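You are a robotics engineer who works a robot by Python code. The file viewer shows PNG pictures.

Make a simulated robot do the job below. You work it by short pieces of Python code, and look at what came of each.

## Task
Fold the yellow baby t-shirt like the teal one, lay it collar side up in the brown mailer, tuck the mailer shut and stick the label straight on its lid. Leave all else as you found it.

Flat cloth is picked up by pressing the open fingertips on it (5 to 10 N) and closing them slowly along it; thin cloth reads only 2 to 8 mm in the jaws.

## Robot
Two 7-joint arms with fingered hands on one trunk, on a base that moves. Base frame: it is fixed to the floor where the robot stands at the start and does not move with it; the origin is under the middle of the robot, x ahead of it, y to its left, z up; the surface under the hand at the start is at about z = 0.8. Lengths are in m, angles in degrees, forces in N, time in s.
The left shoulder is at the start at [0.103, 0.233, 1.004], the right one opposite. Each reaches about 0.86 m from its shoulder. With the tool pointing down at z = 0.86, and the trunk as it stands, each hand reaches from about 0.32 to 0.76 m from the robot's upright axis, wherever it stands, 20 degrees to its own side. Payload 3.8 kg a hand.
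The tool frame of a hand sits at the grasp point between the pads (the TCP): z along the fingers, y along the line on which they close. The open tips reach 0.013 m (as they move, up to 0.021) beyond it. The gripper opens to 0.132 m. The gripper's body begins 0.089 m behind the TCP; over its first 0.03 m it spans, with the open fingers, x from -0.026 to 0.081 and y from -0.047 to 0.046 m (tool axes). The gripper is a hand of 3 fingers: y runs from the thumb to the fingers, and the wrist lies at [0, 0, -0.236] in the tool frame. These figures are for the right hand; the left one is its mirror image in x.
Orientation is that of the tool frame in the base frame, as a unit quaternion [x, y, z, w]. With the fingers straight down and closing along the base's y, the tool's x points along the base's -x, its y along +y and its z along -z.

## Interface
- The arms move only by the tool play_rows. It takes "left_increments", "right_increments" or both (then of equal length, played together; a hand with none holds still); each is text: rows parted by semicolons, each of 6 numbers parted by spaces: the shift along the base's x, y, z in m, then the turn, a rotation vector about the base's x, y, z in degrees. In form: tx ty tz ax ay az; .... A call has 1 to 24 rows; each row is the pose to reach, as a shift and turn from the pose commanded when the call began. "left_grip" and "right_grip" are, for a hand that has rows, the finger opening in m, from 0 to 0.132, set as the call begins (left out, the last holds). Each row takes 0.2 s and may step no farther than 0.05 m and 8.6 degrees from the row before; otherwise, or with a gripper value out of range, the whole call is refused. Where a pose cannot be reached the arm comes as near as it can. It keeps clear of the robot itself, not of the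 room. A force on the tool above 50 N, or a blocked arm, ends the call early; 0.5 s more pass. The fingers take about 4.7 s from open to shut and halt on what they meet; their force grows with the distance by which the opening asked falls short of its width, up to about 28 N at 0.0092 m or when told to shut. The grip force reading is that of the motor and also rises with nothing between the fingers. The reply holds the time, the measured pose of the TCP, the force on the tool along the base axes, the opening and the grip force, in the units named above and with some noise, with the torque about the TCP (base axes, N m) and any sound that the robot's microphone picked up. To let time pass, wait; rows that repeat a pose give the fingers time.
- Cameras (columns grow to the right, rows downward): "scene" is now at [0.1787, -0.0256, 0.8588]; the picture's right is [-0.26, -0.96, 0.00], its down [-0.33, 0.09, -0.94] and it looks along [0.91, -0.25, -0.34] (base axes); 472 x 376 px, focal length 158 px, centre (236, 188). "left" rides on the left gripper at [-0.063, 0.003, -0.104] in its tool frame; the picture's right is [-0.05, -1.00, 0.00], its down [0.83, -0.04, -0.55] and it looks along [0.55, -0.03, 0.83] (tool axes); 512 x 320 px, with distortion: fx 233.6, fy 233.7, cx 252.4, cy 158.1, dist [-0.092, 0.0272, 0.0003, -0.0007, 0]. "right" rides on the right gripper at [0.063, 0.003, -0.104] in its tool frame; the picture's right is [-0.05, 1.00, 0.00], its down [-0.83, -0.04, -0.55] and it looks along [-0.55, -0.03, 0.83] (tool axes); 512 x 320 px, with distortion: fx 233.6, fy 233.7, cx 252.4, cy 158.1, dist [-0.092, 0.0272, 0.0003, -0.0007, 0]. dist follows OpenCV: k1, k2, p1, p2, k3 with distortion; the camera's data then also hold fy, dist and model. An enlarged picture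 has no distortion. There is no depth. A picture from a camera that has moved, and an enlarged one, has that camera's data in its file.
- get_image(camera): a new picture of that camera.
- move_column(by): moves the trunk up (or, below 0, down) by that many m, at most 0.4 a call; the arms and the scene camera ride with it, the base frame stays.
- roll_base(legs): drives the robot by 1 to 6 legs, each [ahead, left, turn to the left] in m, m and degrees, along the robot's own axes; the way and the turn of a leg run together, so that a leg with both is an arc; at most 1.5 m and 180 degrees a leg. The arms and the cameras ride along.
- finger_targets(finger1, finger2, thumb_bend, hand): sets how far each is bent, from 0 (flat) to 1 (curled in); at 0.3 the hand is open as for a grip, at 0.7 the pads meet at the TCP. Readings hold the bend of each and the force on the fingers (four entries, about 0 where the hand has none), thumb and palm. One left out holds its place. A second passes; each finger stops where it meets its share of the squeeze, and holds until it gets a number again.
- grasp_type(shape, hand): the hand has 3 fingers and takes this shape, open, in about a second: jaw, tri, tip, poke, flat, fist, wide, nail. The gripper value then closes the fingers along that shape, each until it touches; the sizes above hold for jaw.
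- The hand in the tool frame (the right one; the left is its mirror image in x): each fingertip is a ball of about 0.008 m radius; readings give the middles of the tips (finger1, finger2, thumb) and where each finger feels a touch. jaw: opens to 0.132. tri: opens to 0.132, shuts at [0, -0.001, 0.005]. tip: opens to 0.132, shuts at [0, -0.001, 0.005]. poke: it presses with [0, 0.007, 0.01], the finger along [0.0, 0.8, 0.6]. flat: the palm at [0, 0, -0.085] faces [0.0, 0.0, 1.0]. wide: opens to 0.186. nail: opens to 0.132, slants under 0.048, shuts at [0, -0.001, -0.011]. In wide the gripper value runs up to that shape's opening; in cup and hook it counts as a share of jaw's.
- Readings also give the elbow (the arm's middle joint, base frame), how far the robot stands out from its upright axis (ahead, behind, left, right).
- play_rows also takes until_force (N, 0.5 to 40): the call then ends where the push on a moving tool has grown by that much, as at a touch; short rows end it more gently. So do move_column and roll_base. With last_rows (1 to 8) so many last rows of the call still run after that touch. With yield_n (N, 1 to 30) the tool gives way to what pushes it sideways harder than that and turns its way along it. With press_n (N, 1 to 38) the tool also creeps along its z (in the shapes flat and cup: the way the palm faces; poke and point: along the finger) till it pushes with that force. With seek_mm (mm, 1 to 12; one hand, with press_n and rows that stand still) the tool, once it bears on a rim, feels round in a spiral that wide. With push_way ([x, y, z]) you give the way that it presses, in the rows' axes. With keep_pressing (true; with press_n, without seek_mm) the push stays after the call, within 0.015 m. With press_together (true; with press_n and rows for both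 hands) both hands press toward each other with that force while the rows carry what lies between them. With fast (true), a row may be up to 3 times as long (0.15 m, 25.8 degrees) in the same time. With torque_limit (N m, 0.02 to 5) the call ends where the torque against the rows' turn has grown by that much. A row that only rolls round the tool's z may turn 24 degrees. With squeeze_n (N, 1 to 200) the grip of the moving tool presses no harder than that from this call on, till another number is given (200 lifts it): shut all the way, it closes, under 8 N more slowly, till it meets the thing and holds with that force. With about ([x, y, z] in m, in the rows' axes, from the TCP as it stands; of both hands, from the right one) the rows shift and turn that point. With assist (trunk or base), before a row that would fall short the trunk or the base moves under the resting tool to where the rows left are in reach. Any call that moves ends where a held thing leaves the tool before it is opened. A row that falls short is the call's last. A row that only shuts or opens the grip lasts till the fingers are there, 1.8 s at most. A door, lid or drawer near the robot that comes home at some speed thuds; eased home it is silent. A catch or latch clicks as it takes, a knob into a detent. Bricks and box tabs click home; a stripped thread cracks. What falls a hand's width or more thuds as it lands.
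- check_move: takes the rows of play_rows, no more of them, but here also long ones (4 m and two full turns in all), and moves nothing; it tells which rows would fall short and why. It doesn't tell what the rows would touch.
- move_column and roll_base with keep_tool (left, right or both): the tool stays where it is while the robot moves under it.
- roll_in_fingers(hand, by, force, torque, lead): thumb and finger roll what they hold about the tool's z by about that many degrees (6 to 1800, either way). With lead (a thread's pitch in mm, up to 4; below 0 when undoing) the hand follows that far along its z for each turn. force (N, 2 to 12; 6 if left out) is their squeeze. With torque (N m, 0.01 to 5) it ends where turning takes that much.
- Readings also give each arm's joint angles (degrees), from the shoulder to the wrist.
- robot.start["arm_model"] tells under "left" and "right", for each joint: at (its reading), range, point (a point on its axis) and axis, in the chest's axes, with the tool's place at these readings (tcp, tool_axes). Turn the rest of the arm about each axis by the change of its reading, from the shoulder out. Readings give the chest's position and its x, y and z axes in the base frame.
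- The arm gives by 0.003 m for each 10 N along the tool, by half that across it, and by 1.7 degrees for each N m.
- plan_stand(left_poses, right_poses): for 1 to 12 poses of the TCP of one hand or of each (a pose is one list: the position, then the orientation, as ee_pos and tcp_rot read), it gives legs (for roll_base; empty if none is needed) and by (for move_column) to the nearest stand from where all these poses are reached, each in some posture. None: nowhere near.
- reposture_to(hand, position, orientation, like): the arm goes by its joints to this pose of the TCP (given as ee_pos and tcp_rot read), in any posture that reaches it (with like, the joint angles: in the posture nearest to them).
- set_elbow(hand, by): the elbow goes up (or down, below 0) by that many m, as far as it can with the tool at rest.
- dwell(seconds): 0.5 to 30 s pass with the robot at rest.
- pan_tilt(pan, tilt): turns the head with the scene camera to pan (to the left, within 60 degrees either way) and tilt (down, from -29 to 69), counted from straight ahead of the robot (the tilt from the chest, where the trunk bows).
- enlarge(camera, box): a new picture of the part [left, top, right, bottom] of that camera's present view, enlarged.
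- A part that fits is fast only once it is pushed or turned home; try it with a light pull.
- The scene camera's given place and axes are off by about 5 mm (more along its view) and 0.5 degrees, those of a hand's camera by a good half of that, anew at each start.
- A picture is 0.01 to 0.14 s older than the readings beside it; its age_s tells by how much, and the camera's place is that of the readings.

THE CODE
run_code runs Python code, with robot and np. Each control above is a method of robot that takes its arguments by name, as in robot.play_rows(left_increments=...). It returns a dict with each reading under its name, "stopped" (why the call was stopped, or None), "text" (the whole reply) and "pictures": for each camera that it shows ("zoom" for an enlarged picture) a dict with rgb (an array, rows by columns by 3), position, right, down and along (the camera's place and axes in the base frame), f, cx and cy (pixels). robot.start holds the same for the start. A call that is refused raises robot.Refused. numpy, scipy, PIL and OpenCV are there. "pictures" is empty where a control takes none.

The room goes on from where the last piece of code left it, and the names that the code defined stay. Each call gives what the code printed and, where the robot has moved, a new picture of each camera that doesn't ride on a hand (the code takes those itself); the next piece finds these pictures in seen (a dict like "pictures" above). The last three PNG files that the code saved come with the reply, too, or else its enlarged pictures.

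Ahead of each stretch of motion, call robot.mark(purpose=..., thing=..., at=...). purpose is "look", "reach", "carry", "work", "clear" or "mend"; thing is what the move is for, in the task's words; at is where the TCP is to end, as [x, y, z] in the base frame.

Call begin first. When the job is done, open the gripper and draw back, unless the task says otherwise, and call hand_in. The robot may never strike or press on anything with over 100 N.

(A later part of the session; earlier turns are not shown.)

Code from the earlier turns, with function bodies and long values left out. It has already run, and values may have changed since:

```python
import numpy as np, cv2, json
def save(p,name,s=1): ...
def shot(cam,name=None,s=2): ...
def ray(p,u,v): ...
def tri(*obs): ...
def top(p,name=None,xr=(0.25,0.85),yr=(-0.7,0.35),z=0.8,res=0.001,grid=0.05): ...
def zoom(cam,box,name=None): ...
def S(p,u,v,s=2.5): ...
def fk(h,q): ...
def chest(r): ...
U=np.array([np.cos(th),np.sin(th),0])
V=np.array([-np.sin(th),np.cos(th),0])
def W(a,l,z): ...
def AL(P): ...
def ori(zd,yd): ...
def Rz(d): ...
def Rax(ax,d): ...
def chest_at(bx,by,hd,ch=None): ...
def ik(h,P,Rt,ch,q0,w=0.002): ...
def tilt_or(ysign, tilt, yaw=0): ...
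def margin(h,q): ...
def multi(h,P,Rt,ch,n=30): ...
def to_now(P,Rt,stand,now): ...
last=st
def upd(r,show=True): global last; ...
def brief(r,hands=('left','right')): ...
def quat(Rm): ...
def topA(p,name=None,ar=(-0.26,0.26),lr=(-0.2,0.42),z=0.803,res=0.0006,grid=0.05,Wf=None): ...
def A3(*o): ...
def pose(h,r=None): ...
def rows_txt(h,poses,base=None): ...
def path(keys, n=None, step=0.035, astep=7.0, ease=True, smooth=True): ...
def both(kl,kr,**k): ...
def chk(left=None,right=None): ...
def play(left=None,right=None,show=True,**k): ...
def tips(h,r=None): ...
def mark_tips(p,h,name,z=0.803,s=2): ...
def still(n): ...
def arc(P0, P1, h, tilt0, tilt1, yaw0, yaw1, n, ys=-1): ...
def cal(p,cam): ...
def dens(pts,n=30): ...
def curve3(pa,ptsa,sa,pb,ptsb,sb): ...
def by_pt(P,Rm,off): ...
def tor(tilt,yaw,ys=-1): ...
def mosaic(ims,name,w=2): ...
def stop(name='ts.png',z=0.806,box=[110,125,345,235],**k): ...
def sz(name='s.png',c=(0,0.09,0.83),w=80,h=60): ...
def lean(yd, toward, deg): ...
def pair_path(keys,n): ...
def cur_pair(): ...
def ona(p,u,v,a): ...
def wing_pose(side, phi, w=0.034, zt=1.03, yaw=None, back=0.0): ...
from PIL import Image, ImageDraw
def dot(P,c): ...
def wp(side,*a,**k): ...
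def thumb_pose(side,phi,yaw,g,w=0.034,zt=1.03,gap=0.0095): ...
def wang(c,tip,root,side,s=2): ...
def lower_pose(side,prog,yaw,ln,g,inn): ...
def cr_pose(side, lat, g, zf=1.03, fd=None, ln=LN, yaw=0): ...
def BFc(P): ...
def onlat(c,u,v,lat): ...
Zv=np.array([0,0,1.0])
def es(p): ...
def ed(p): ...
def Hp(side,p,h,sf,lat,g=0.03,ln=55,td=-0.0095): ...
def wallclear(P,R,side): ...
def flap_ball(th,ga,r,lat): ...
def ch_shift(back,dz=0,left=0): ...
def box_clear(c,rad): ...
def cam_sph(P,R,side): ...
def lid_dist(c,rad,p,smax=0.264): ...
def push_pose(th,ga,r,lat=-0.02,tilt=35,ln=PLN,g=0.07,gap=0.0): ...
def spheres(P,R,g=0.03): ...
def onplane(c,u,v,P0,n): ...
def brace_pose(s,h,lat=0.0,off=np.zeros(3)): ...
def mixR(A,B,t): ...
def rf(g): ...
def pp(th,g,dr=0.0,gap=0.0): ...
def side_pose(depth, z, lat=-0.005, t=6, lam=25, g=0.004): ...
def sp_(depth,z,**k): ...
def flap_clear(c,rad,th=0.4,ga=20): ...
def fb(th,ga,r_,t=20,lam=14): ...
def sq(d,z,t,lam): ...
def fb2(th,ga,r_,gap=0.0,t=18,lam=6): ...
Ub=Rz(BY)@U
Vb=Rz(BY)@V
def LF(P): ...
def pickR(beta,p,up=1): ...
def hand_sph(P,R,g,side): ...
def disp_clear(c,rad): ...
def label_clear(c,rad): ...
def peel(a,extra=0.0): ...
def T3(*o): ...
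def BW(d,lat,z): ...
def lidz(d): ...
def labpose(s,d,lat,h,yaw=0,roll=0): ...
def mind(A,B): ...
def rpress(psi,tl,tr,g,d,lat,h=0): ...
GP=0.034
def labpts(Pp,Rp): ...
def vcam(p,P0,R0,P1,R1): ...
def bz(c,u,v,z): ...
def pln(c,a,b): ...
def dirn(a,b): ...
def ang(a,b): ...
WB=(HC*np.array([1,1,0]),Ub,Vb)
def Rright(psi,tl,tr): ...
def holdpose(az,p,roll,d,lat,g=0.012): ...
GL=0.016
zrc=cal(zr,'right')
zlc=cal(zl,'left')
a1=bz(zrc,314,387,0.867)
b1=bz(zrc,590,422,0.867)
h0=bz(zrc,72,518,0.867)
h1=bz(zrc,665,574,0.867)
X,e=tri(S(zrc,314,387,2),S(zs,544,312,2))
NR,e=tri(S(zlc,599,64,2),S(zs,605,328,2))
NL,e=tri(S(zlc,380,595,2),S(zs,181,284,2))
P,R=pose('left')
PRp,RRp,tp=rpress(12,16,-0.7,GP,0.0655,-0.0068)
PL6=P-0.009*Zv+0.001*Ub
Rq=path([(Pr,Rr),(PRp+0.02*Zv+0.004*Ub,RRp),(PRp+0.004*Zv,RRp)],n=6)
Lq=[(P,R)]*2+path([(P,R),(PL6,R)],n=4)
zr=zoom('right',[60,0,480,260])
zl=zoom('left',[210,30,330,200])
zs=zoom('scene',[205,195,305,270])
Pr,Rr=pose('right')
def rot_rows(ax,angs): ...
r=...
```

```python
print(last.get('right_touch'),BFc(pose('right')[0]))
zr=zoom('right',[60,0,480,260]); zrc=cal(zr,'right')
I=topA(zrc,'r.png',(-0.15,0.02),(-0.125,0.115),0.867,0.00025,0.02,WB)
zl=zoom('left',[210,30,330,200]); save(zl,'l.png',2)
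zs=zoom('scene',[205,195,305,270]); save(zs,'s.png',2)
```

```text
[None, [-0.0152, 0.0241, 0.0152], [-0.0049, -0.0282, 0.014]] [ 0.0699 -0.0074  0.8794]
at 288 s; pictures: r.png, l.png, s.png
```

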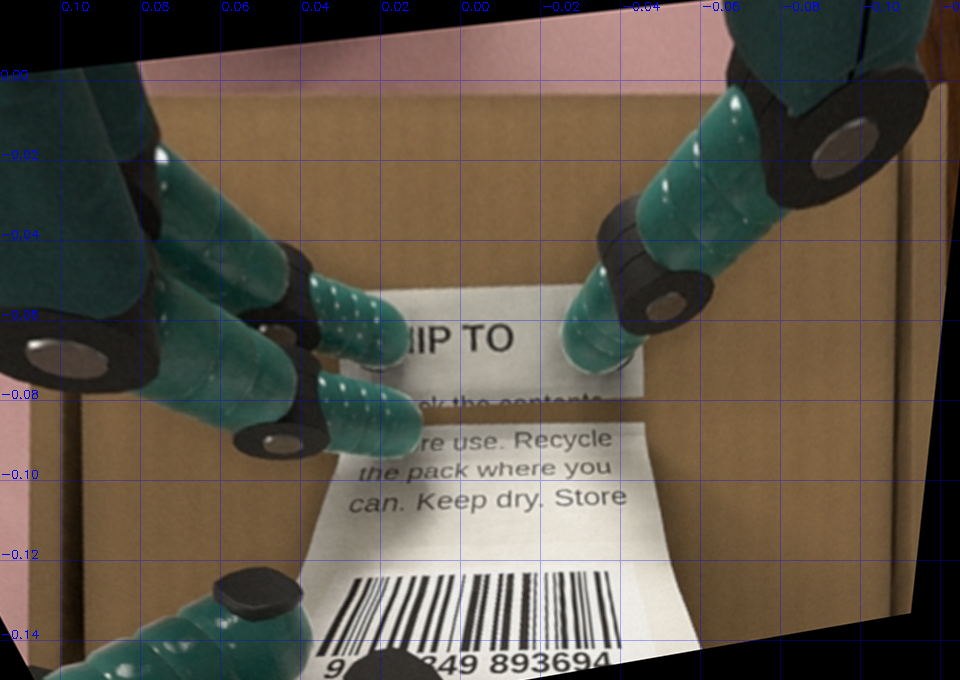

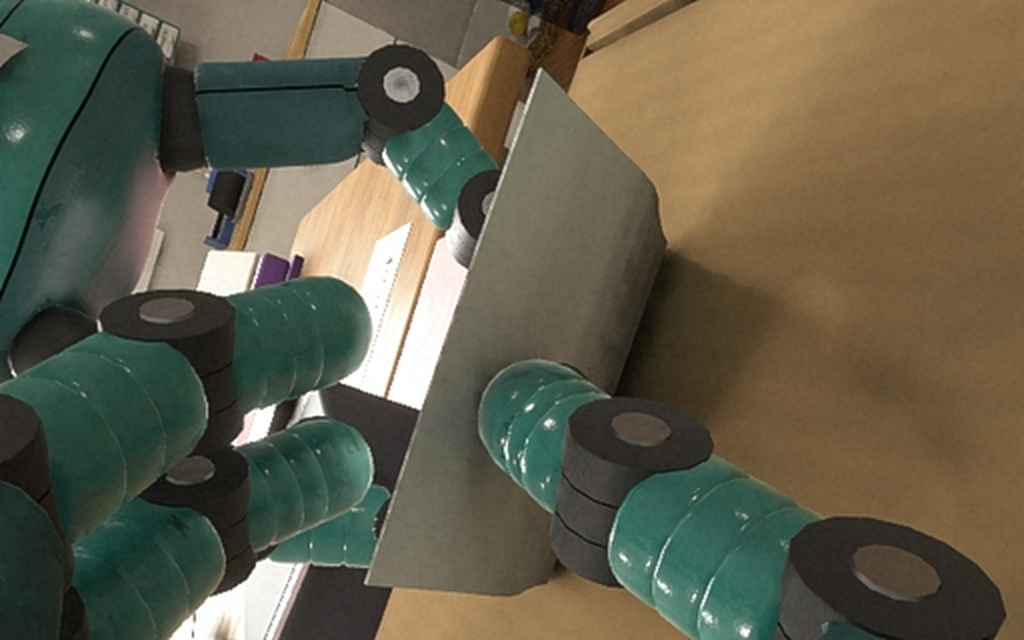

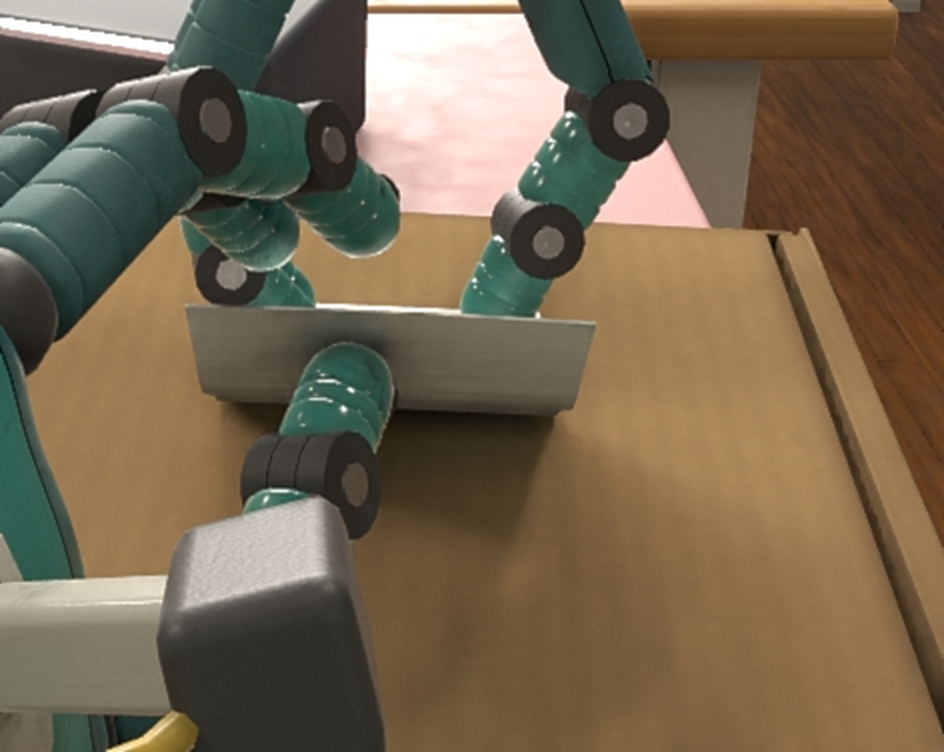

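```python
P,R=pose('left')
PHo,RHo,i=holdpose(-45,45,60,0.182,0.088,GL)
k2=(P+0.006*Zv-0.036*Ub+0.004*Vb,R)
k3=(BW(0.190,0.06,0.925),mixR(R,RHo,0.55))
k4=(PHo+0.008*Zv,RHo)
La=path([(P,R),k2,k3,k4],step=0.013,astep=6.5)
Pr,Rr=pose('right'); sr=hand_sph(Pr,Rr,GP,-1)
print(len(La),[round(min(box_clear(c,r) for c,r in hand_sph(Pp,Rp,GL,1)),3) for Pp,Rp in La])
t=chk(left=La)
if 'every row' in t:
    robot.mark(purpose='clear',thing='label',at=La[3][0].tolist())
    r=play(left=La[:4])
    zl=zoom('left',[200,20,400,220]); save(zl,'l.png',2)
    zr=zoom('right',[60,0,480,260]); save(zr,'r.png',2)
```

```text
13 [np.float64(0.008), np.float64(0.01), np.float64(0.012), np.float64(0.016), np.float64(0.024), np.float64(0.026), np.float64(0.028), np.float64(0.03), np.float64(0.029), np.float64(0.024), np.float64(0.017), np.float64(0.01), np.float64(0.003)]
every row is in reach
left fingertips at the last pose, as now bent (base frame): [[0.315, -0.498, 0.896], [0.318, -0.479, 0.882], [0.286, -0.492, 0.879]]
t 290.1 stopped: None | base [-0.1278, -0.5155, -7.9] chest [-0.142, -0.5136, 1.1804]
  left [0.2752, -0.5669, 0.9278] AL [-0.2061 -0.45    0.9278] F [1.1, 2.6, 0.5] w 0.0162 gf 0.1 ff [0.1, 0.1, 0.1, 0.0, 0.0, 0.0] q [25, 38, -58, 132, -29, -50, 86]
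  right [0.3704, -0.612, 0.8798] AL [-0.1057 -0.4818  0.8798] F [-0.9, 1.3, 10.6] w 0.0333 gf 0.1 ff [0.0, 0.5, 0.0, 0.0, 10.5, 0.0] q [84, 20, -64, 51, 87, -98, -49]
  > left joints allow a turn about the tool's z of: [350.0, -160.0]
at 290 s; pictures: scene, l.png, r.png
```

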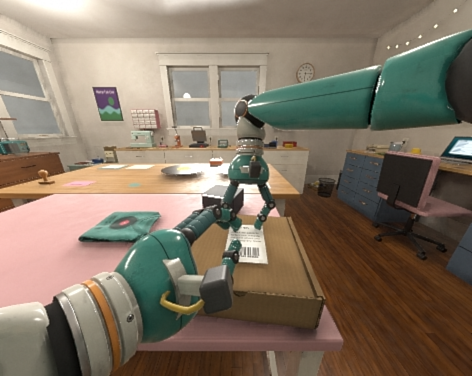

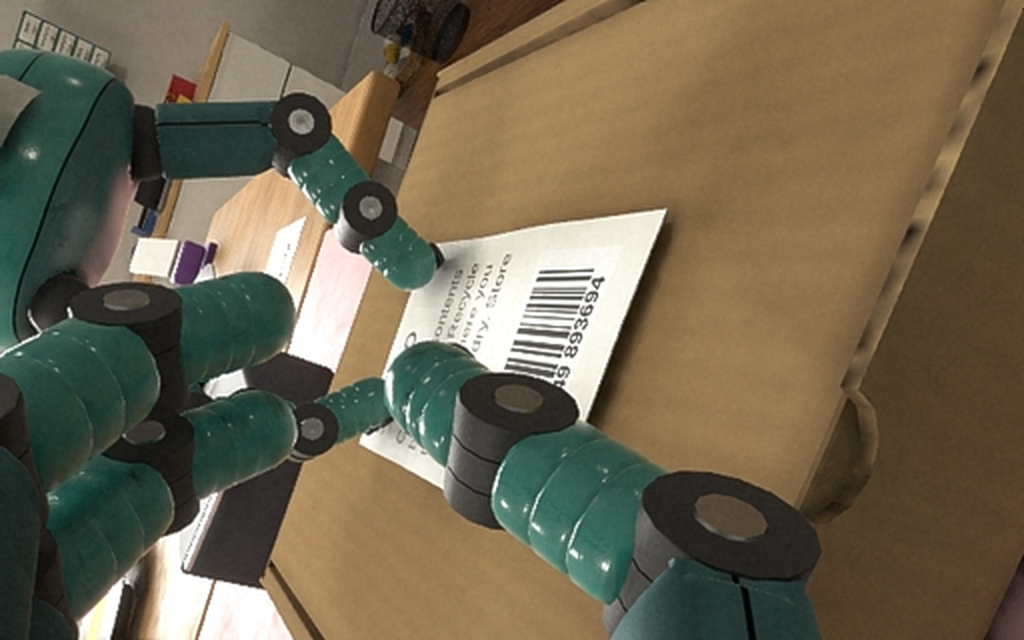

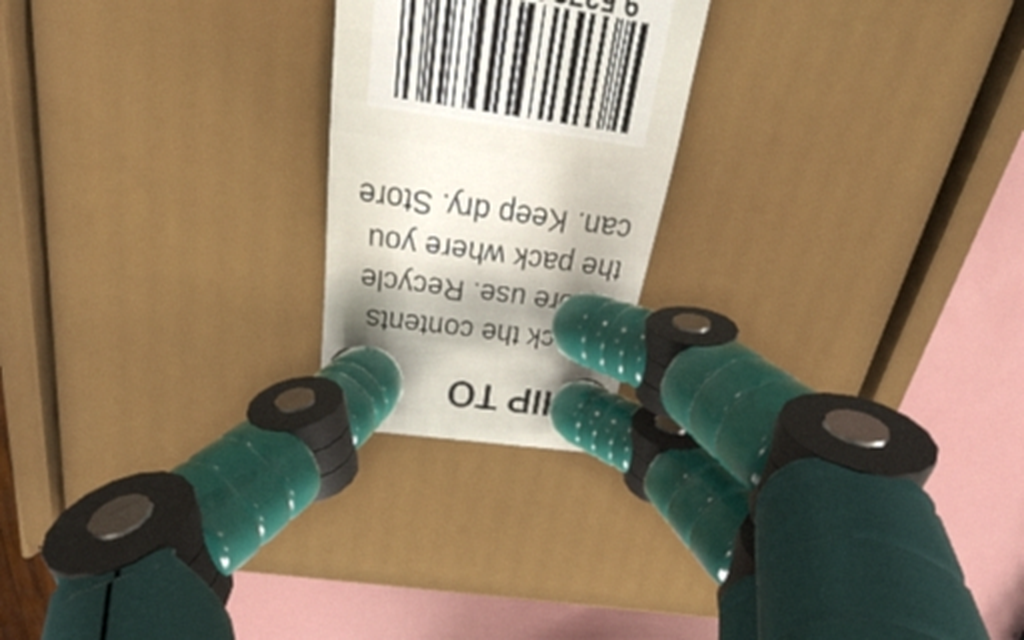

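```python
robot.mark(purpose='reach',thing='brown mailer',at=PHo.tolist())
r=play(left=La[4:])
if r['stopped'] is None:
    r=upd(robot.play_rows(left_increments=still(4),press_n=8,push_way=[0,0,-1],keep_pressing=True))
print(last.get('left_touch'),BFc(pose('left')[0]),[BFc(x) for x in tips('left')])
print([l for l in last['text'].split('\n') if 'pressing' in l])
zs=zoom('scene',[155,195,335,335]); save(zs,'s.png',2)
I=topA(zs,'t.png',(-0.23,0.02),(-0.125,0.125),0.8655,0.0003,0.02,WB)
pl=shot('left','l.png',2)
```

```text
t 292.3 stopped: None | base [-0.1278, -0.5155, -7.9] chest [-0.1421, -0.5135, 1.1805]
  left [0.2994, -0.4878, 0.8868] AL [-0.1929 -0.3684  0.8868] F [0.8, 1.8, 0.4] w 0.0162 gf 0.0 ff [0.0, 0.0, 0.1, 0.0, 0.1, 0.0] q [43, 60, -51, 129, 46, -50, 85]
  right [0.3704, -0.6114, 0.8797] AL [-0.1058 -0.4812  0.8797] F [-0.3, 1.2, 11.6] w 0.0342 gf 0.2 ff [0.0, 0.8, 0.0, 0.1, 11.1, 0.0] q [84, 20, -64, 51, 87, -98, -49]
  > left joints allow a turn about the tool's z of: [360.0, -150.0]
t 293.6 stopped: None | base [-0.1278, -0.5154, -7.9] chest [-0.1435, -0.5133, 1.1805]
  left [0.2978, -0.4882, 0.8821] AL [-0.1944 -0.369   0.8821] F [-0.4, 3.7, 9.0] w 0.0145 gf 0.0 ff [0.0, 1.5, 0.1, 0.0, 7.2, 0.0] q [43, 60, -51, 128, 46, -50, 85]
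  right [0.3704, -0.6115, 0.8798] AL [-0.1058 -0.4813  0.8798] F [0.5, 0.5, 14.0] w 0.0333 gf 0.0 ff [0.0, 0.1, 0.0, 0.0, 14.4, 0.0] q [84, 19, -64, 51, 87, -98, -49]
  > left joints allow a turn about the tool's z of: [360.0, -150.0]
[None, [0.0163, 0.0156, 0.0149], [0.0054, -0.0153, 0.014]] [0.1701 0.0954 0.8821] [array([0.1522, 0.0881, 0.8907]), array([0.1535, 0.1073, 0.8769]), array([0.1814, 0.0883, 0.8745])]
['left_still pressing with: 8', 'right_still pressing with: 12']
at 294 s; pictures: scene, s.png, t.png, l.png
```

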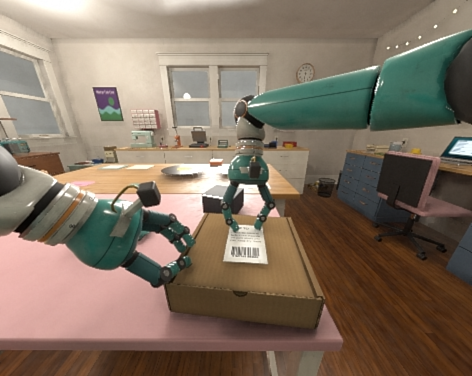

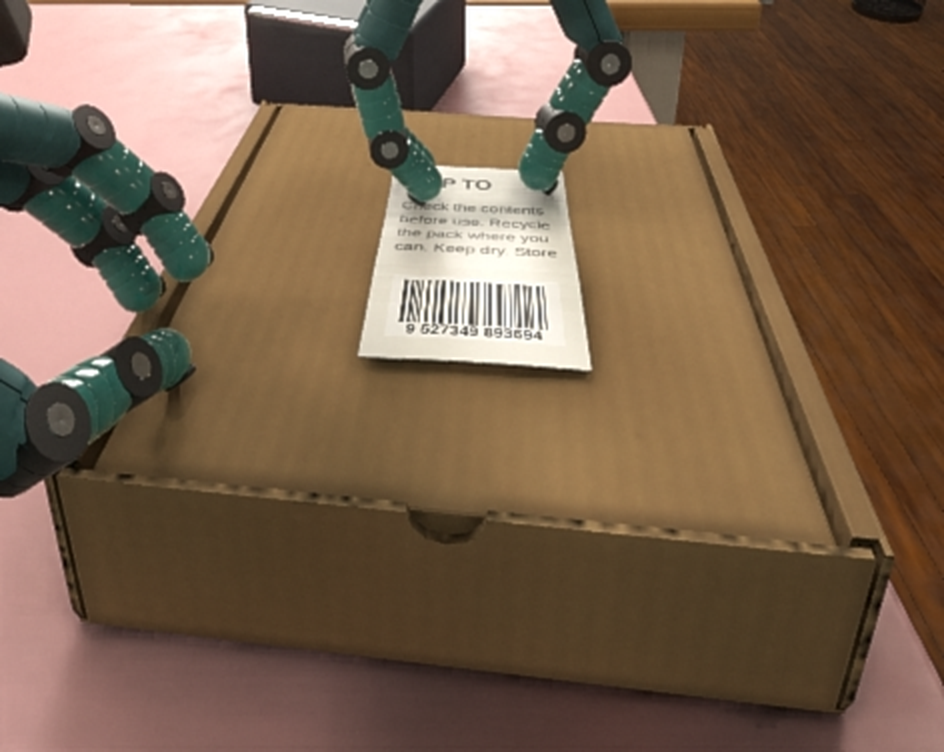

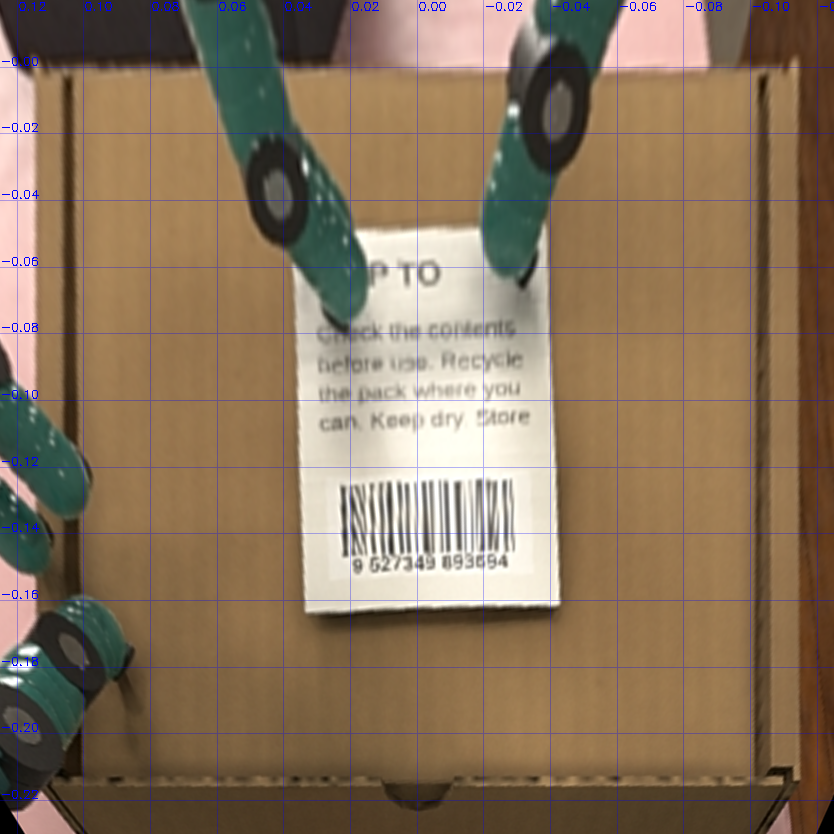

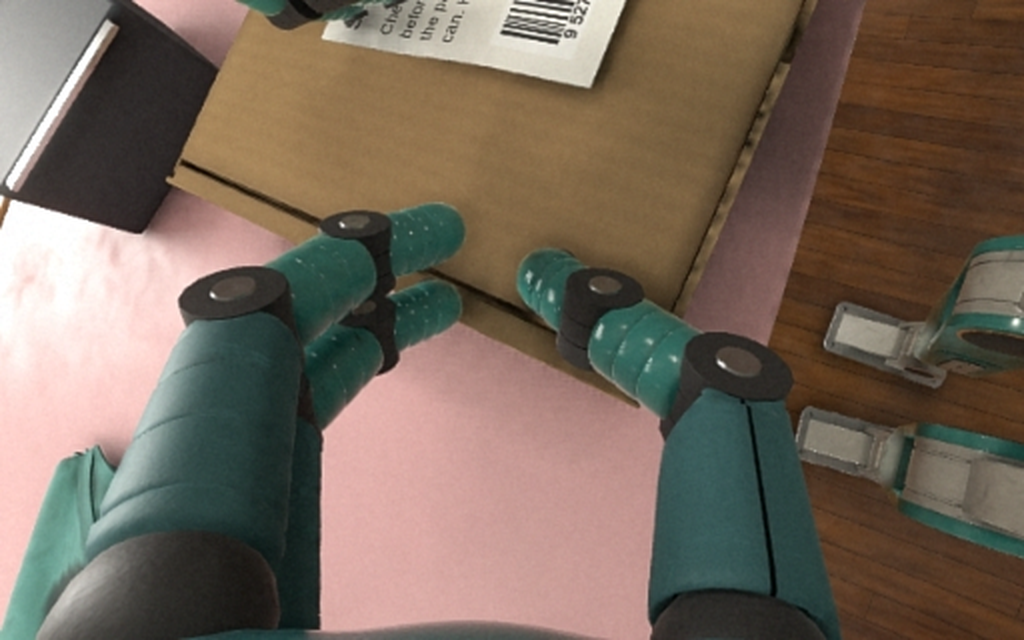

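```python
zr=zoom('right',[60,0,480,260]); zrc=cal(zr,'right')
e0=bz(zrc,322,365,0.867); e1=bz(zrc,336,2,0.866); print('label right edge',e0,e1)
save(zr,'r.png',2)
NT=np.array([-0.0049,-0.0282,0.014]); NF=np.array([-0.0152,0.0241,0.0152])
Pr,Rr=pose('right'); print('nails',BFc(Pr+Rr@NT),BFc(Pr+Rr@NF))
def LW(s,t):
    d=0.052+s+0.028*t; return BW(d,-0.0072-0.028*s+t,0.0)
def st(X):
    b=BFc(X); s=b[0]-0.052; t=b[1]+0.0072+0.028*s; return np.round([s-0.028*t,t],4)
print(st(Pr+Rr@NT),st(Pr+Rr@NF))
Pl,Rl=pose('left'); sl=hand_sph(Pl,Rl,GL,1)
for t_ in (0.026,0.030):
    R2=Rax(Ub,-3)@Rr; X=LW(0.107,t_); X[2]=0.863; Pw=X-R2@NF
    print(t_,mind(hand_sph(Pw+0.006*Vb,R2,GP,-1),sl))
```

```text
label right edge [ 0.067  -0.0449  0.867 ] [ 0.1443 -0.0478  0.866 ]
nails [ 0.0633 -0.0333  0.8633] [0.0646 0.02   0.8626]
[ 0.012  -0.0258] [0.0119 0.0276]
0.026 0.020291509384376807
0.03 0.01725780897156764
at 294 s; pictures: r.png
```

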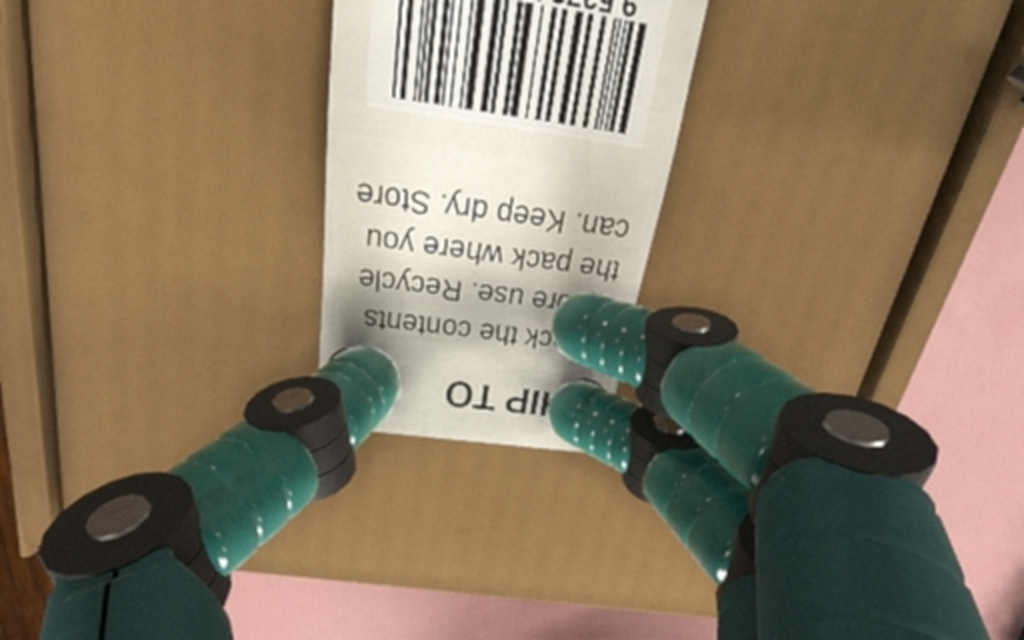

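```python
def stroke(nail,keys,step=0.011,**kw):
    # keys: (s,t,roll) of the bearing nail, roll in degrees about the box's depth axis, from the present pose
    Pr,Rr=pose('right'); X0=Pr+Rr@nail; s0,t0=st(X0)
    K=np.array([(s0,t0,0)]+list(keys),float)
    d=np.maximum(np.hypot(*np.diff(K[:,:2],axis=0).T),1e-4); ks=[]
    for i in range(len(d)):
        n=max(1,int(np.ceil(d[i]/step)))
        ks+=[K[i]+(K[i+1]-K[i])*(j+1)/n for j in range(n)]
    rows=[]
    for s,t,ro in ks:
        X=LW(s,t)-LW(s0,t0); X[2]=-0.024*(s-s0)
        dP=X0+X-Rax(Ub,ro)@Rr@nail-Pr
        rows.append('%.5f %.5f %.5f %.3f %.3f %.3f'%(*dP,*(Ub*ro)))
    assert len(rows)<=24,len(rows)
    robot.mark(purpose='work',thing='label',at=(Pr+dP).tolist())
    return upd(robot.play_rows(right_increments='; '.join(rows),push_way=[0,0,-1],**kw))
r=stroke(NT,[(0.042,-0.029,-0.4)],step=0.008,press_n=8,keep_pressing=True)
Pr,Rr=pose('right'); print(st(Pr+Rr@NT),st(Pr+Rr@NF),last.get('right_touch'))
zs=zoom('scene',[155,195,335,335]); save(zs,'s.png',2)
I=topA(zs,'t.png',(-0.23,0.02),(-0.125,0.125),0.8655,0.0003,0.02,WB)
```

```text
t 294.9 stopped: None | base [-0.1278, -0.5155, -7.9] chest [-0.1421, -0.5136, 1.1803]
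  left [0.2998, -0.4878, 0.8828] AL [-0.1925 -0.3683  0.8828] F [1.4, 3.5, 7.7] w 0.0168 gf 0.1 ff [0.1, 0.1, 0.0, 0.1, 7.3, 0.1] q [43, 60, -51, 128, 46, -50, 85]
  right [0.342, -0.6092, 0.8793] AL [-0.1342 -0.4829  0.8793] F [2.8, 0.3, 6.4] w 0.0351 gf 0.1 ff [0.0, 0.5, 0.1, 0.0, 6.2, 0.0] q [81, 23, -63, 63, 87, -98, -42]
  > right joints allow a turn about the tool's z of: [210.0, -130.0]
[ 0.0402 -0.0296] [0.0403 0.0237] [None, [-0.0152, 0.0235, 0.0146], [-0.0044, -0.0323, 0.0142]]
at 295 s; pictures: scene, s.png, t.png
```

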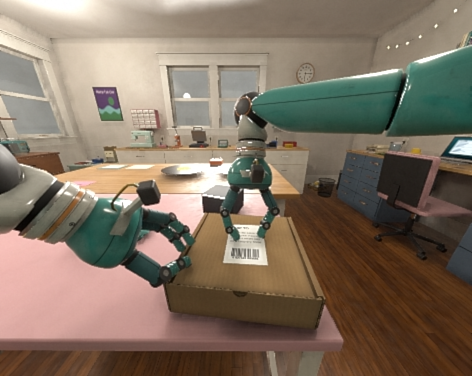

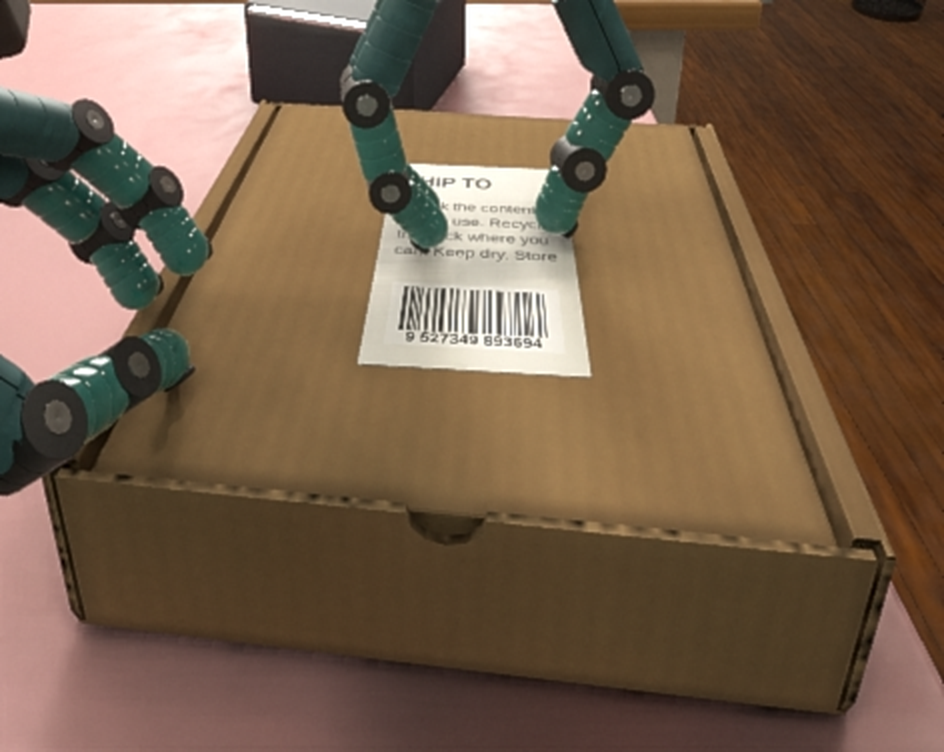

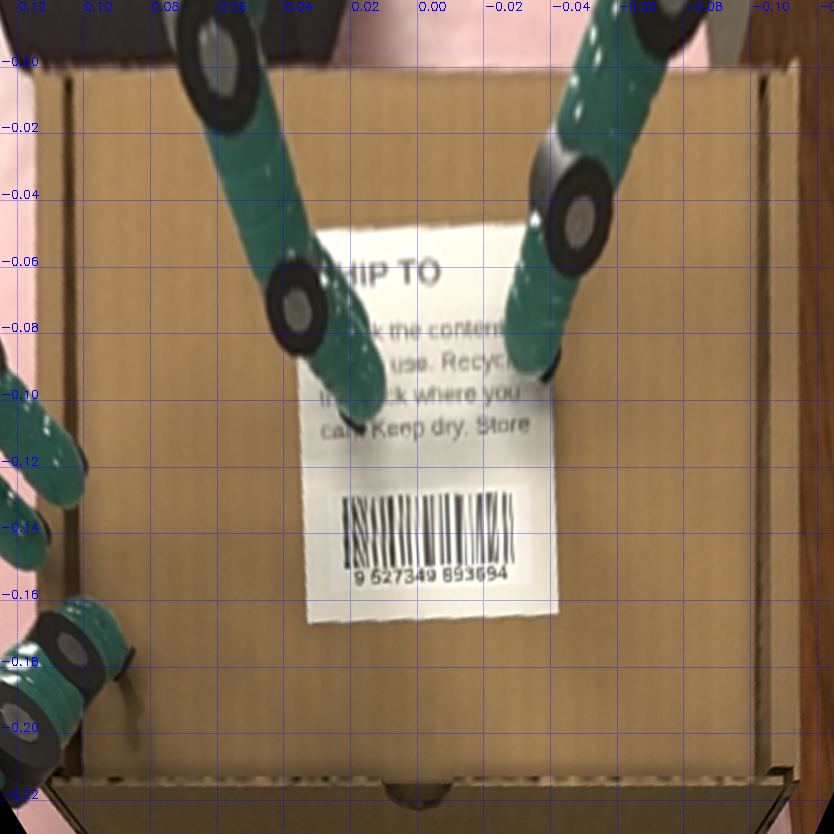

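```python
r=stroke(NT,[(0.107,-0.0265,-0.2)],step=0.011,press_n=7,keep_pressing=True)
Pr,Rr=pose('right'); print(st(Pr+Rr@NT),st(Pr+Rr@NF),last.get('right_touch'))
if r['stopped'] is None:
    r=stroke(NF,[(0.107,0.031,-2.0),(0.008,0.031,-2.5),(0.007,0.010,-3.0),(0.107,0.009,-3.0)],step=0.0115,press_n=7,keep_pressing=True)
    Pr,Rr=pose('right'); print(st(Pr+Rr@NT),st(Pr+Rr@NF),last.get('right_touch'))
zs=zoom('scene',[155,195,335,335]); save(zs,'s.png',2)
I=topA(zs,'t.png',(-0.23,0.02),(-0.125,0.125),0.8655,0.0003,0.02,WB)
```

```text
t 296.8 stopped: None | base [-0.1278, -0.5155, -7.9] chest [-0.1421, -0.5135, 1.1804]
  left [0.3, -0.4875, 0.8832] AL [-0.1923 -0.368   0.8832] F [1.4, 3.5, 8.6] w 0.0165 gf 0.0 ff [0.0, 0.0, 0.0, 0.0, 8.2, 0.1] q [43, 60, -51, 128, 46, -50, 85]
  right [0.2775, -0.5917, 0.8778] AL [-0.2005 -0.4743  0.8778] F [2.8, 0.1, 7.4] w 0.0331 gf 0.1 ff [0.0, 0.0, 0.0, 0.0, 8.0, 0.1] q [76, 28, -62, 83, 87, -98, -28]
  > right joints allow a turn about the tool's z of: [200.0, -140.0]
[ 0.1069 -0.0263] [0.1071 0.027 ] [None, None, [-0.005, -0.0272, 0.0134]]
t 301.5 stopped: None | base [-0.1278, -0.5155, -7.9] chest [-0.1423, -0.5137, 1.1804]
  left [0.2997, -0.4878, 0.8829] AL [-0.1926 -0.3683  0.8829] F [0.8, 3.7, 8.4] w 0.0165 gf 0.0 ff [0.1, 0.1, 0.0, 0.1, 8.1, 0.1] q [43, 60, -51, 128, 46, -50, 85]
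  right [0.275, -0.6085, 0.878] AL [-0.2007 -0.4913  0.878 ] F [3.4, -1.2, 9.4] w 0.0331 gf 0.0 ff [0.0, 9.9, 0.1, 0.1, 0.1, 0.0] q [75, 29, -61, 84, 86, -101, -27]
  > right joints allow a turn about the tool's z of: [200.0, -140.0]
[ 0.1059 -0.044 ] [0.1056 0.0093] [None, [-0.0154, 0.0229, 0.0146], None]
at 302 s; pictures: scene, s.png, t.png
```

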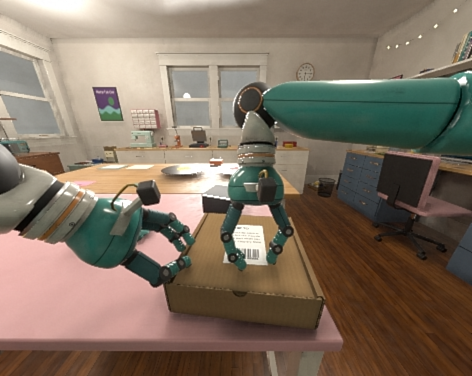

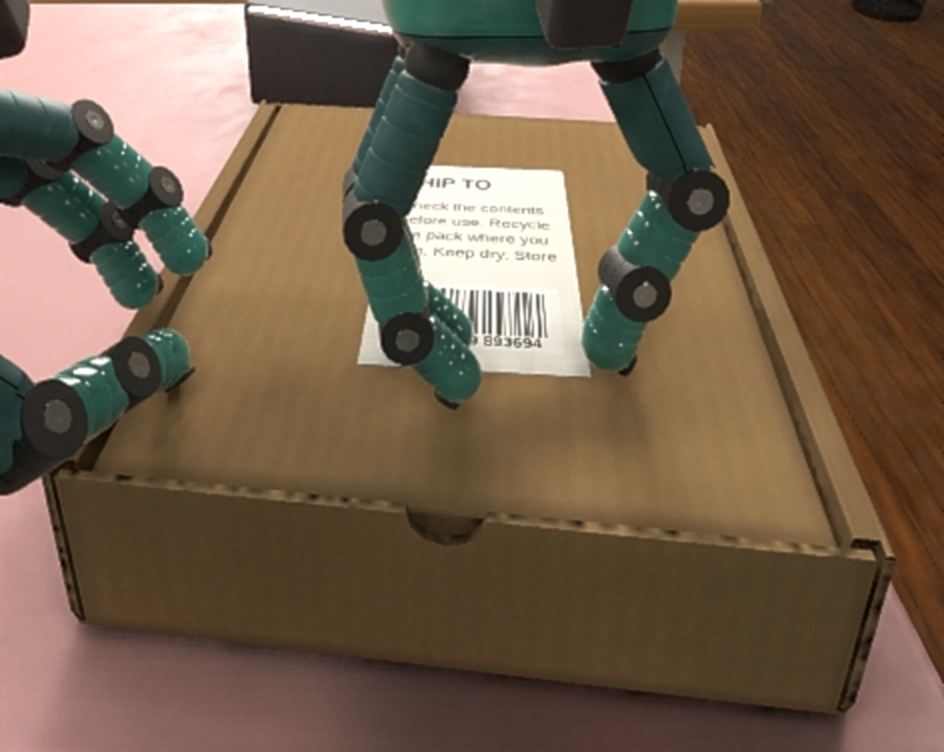

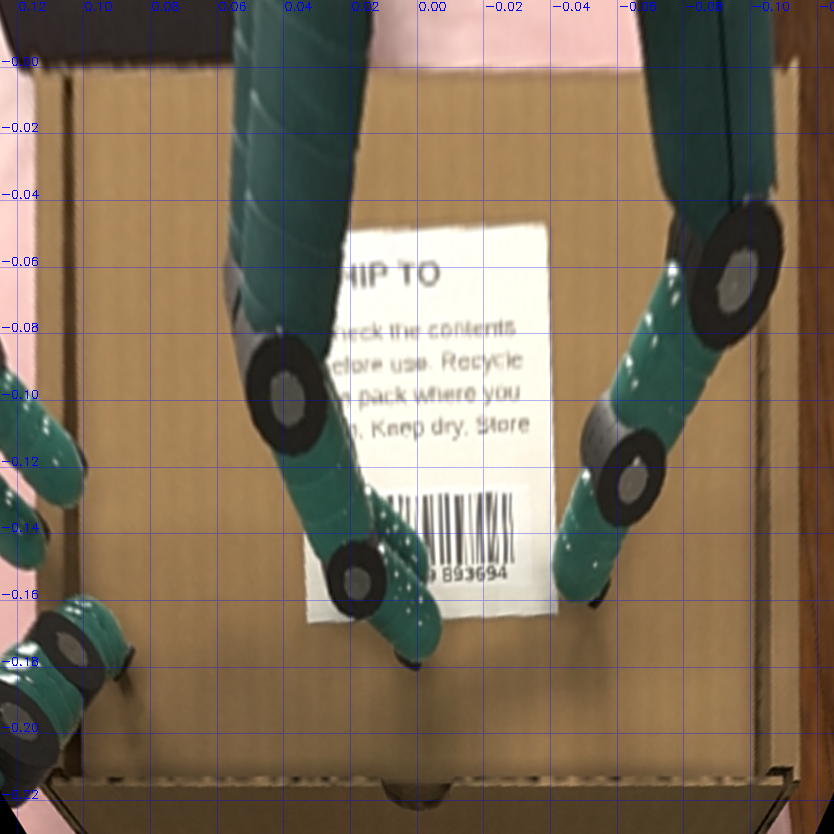

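```python
r=stroke(NF,[(0.107,-0.009,0),(0.007,-0.010,0),(0.007,-0.029,0)],step=0.0115,press_n=7)
Pr,Rr=pose('right'); Pl,Rl=pose('left'); print(st(Pr+Rr@NF),last.get('right_touch'))
PRe=Pr+0.16*Zv-0.11*V-0.04*U
PLe=Pl+0.15*Zv+0.12*V-0.01*U
Rq=path([(Pr,Rr),(Pr+0.03*Zv-0.004*V,Rr),(Pr+0.10*Zv-0.05*V-0.015*U,Rr),(PRe,Rr)],n=10)
Lq=path([(Pl,Rl),(Pl+0.03*Zv+0.006*V,Rl),(Pl+0.095*Zv+0.055*V,Rl),(PLe,Rl)],n=10)
t=chk(left=Lq,right=Rq)
```

```text
t 304.6 stopped: None | base [-0.1277, -0.5154, -7.9] chest [-0.1426, -0.513, 1.1805]
  left [0.2996, -0.488, 0.8826] AL [-0.1927 -0.3686  0.8826] F [1.2, 2.4, 9.6] w 0.0159 gf 0.0 ff [0.1, 0.0, 0.0, 0.0, 9.2, 0.0] q [43, 60, -51, 128, 46, -50, 85]
  right [0.3615, -0.6623, 0.8815] AL [-0.1077 -0.5328  0.8815] F [0.5, 6.1, 9.4] w 0.0371 gf 0.1 ff [0.0, 14.3, 0.0, 0.0, 0.1, 0.1] q [80, 26, -60, 58, 84, -102, -50]
  > right joints allow a turn about the tool's z of: [220.0, -120.0]
[ 0.0099 -0.0246] [None, [-0.0158, 0.0369, 0.0158], None]
every row is in reach
left fingertips at the last pose, as now bent (base frame): [[0.321, -0.378, 1.037], [0.323, -0.359, 1.023], [0.292, -0.372, 1.02]]
right fingertips at the last pose, as now bent (base frame): [[0.294, -0.745, 1.035], [0.317, -0.735, 1.026], [0.303, -0.796, 1.031]]
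at 305 s; pictures: scene
```

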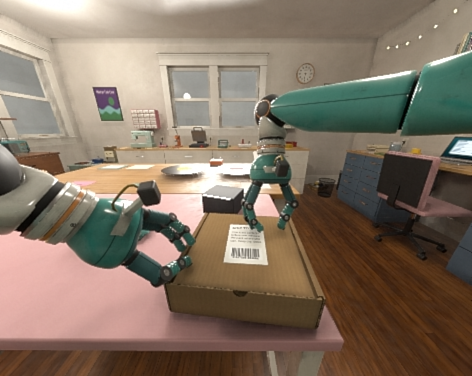

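```python
robot.mark(purpose='clear',thing='brown mailer',at=PRe.tolist())
r=play(left=Lq,right=Rq,left_grip=0.085,right_grip=0.1)
zs=zoom('scene',[155,190,335,335]); save(zs,'s.png',2)
I=topA(zs,'t.png',(-0.23,0.02),(-0.125,0.125),0.8645,0.0003,0.02,WB)
pr=shot('right','r.png',2)
```

```text
t 307.7 stopped: None | base [-0.1278, -0.5155, -7.9] chest [-0.1408, -0.5138, 1.1799]
  left [0.3052, -0.3675, 1.0284] AL [-0.2035 -0.2484  1.0284] F [0.8, 1.6, 0.5] w 0.085 gf 0.1 ff [0.0, 0.0, 0.0, 0.1, 0.0, 0.1] q [43, 96, -34, 134, 94, -39, 62]
  right [0.3057, -0.7702, 1.0362] AL [-0.1483 -0.6473  1.0362] F [0.1, 0.7, -0.5] w 0.0966 gf 0.0 ff [0.1, 0.0, 0.1, 0.1, 0.0, 0.0] q [96, 54, -72, 82, 109, -105, -45]
  > left joints allow a turn about the tool's z of: [230.0, -110.0]
  > right joints allow a turn about the tool's z of: [240.0, -130.0]
at 308 s; pictures: scene, s.png, t.png, r.png
```

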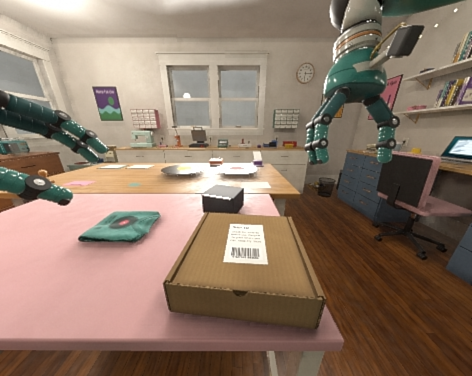

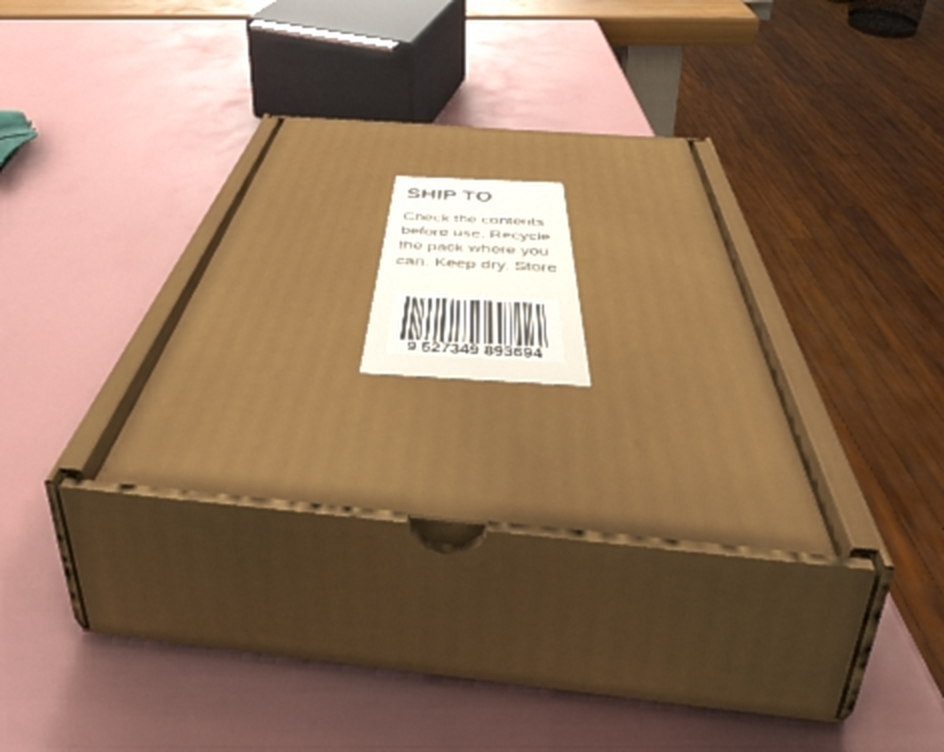

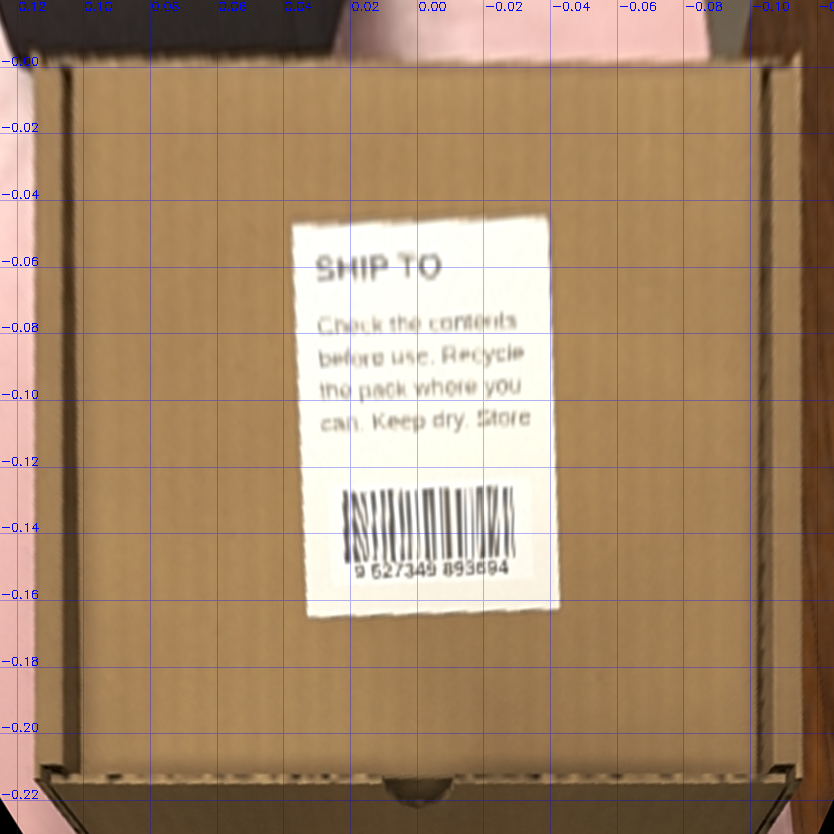

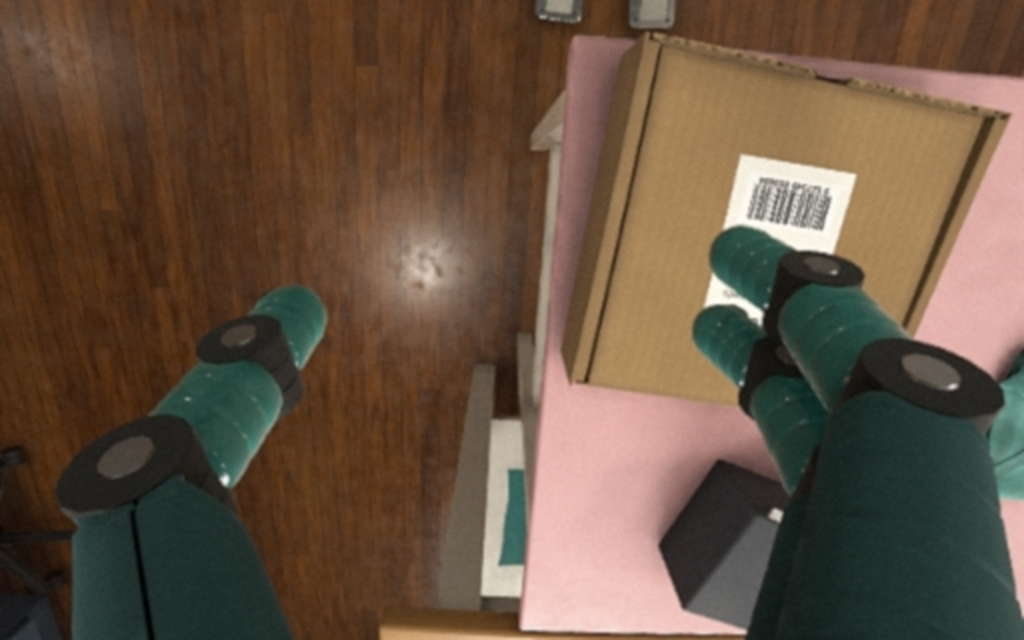

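```python
c=[bz(zs,396,175,0.866),bz(zs,564,183,0.866),bz(zs,591,386,0.863),bz(zs,360,372,0.863)]
print(np.round(c,4))
print('top',ang(c[1],c[0]),'bottom',ang(c[2],c[3]),'hinge',ang(bz(zs,690,139,0.867),bz(zs,284,118,0.867)),'front',ang(bz(zs,868,562,0.862),bz(zs,65,481,0.862)))
ps=shot('scene')
p0=robot.start['pictures']['scene']
a=topA(p0,None,(-0.3,0.3),(-0.65,0.45),0.80,0.0011,0.1); b=topA(ps,None,(-0.3,0.3),(-0.65,0.45),0.80,0.0011,0.1)
Image.fromarray(np.vstack([a,b])).save('t.png')
save(p0,'s.png',2); save(ps,'r.png',2)
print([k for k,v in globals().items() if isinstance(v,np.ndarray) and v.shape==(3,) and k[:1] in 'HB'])
```

```text
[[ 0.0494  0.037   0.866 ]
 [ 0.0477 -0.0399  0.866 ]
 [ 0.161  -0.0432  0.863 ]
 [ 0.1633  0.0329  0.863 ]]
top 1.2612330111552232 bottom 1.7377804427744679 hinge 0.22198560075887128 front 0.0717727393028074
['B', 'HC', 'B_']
at 308 s; pictures: t.png, s.png, r.png
```

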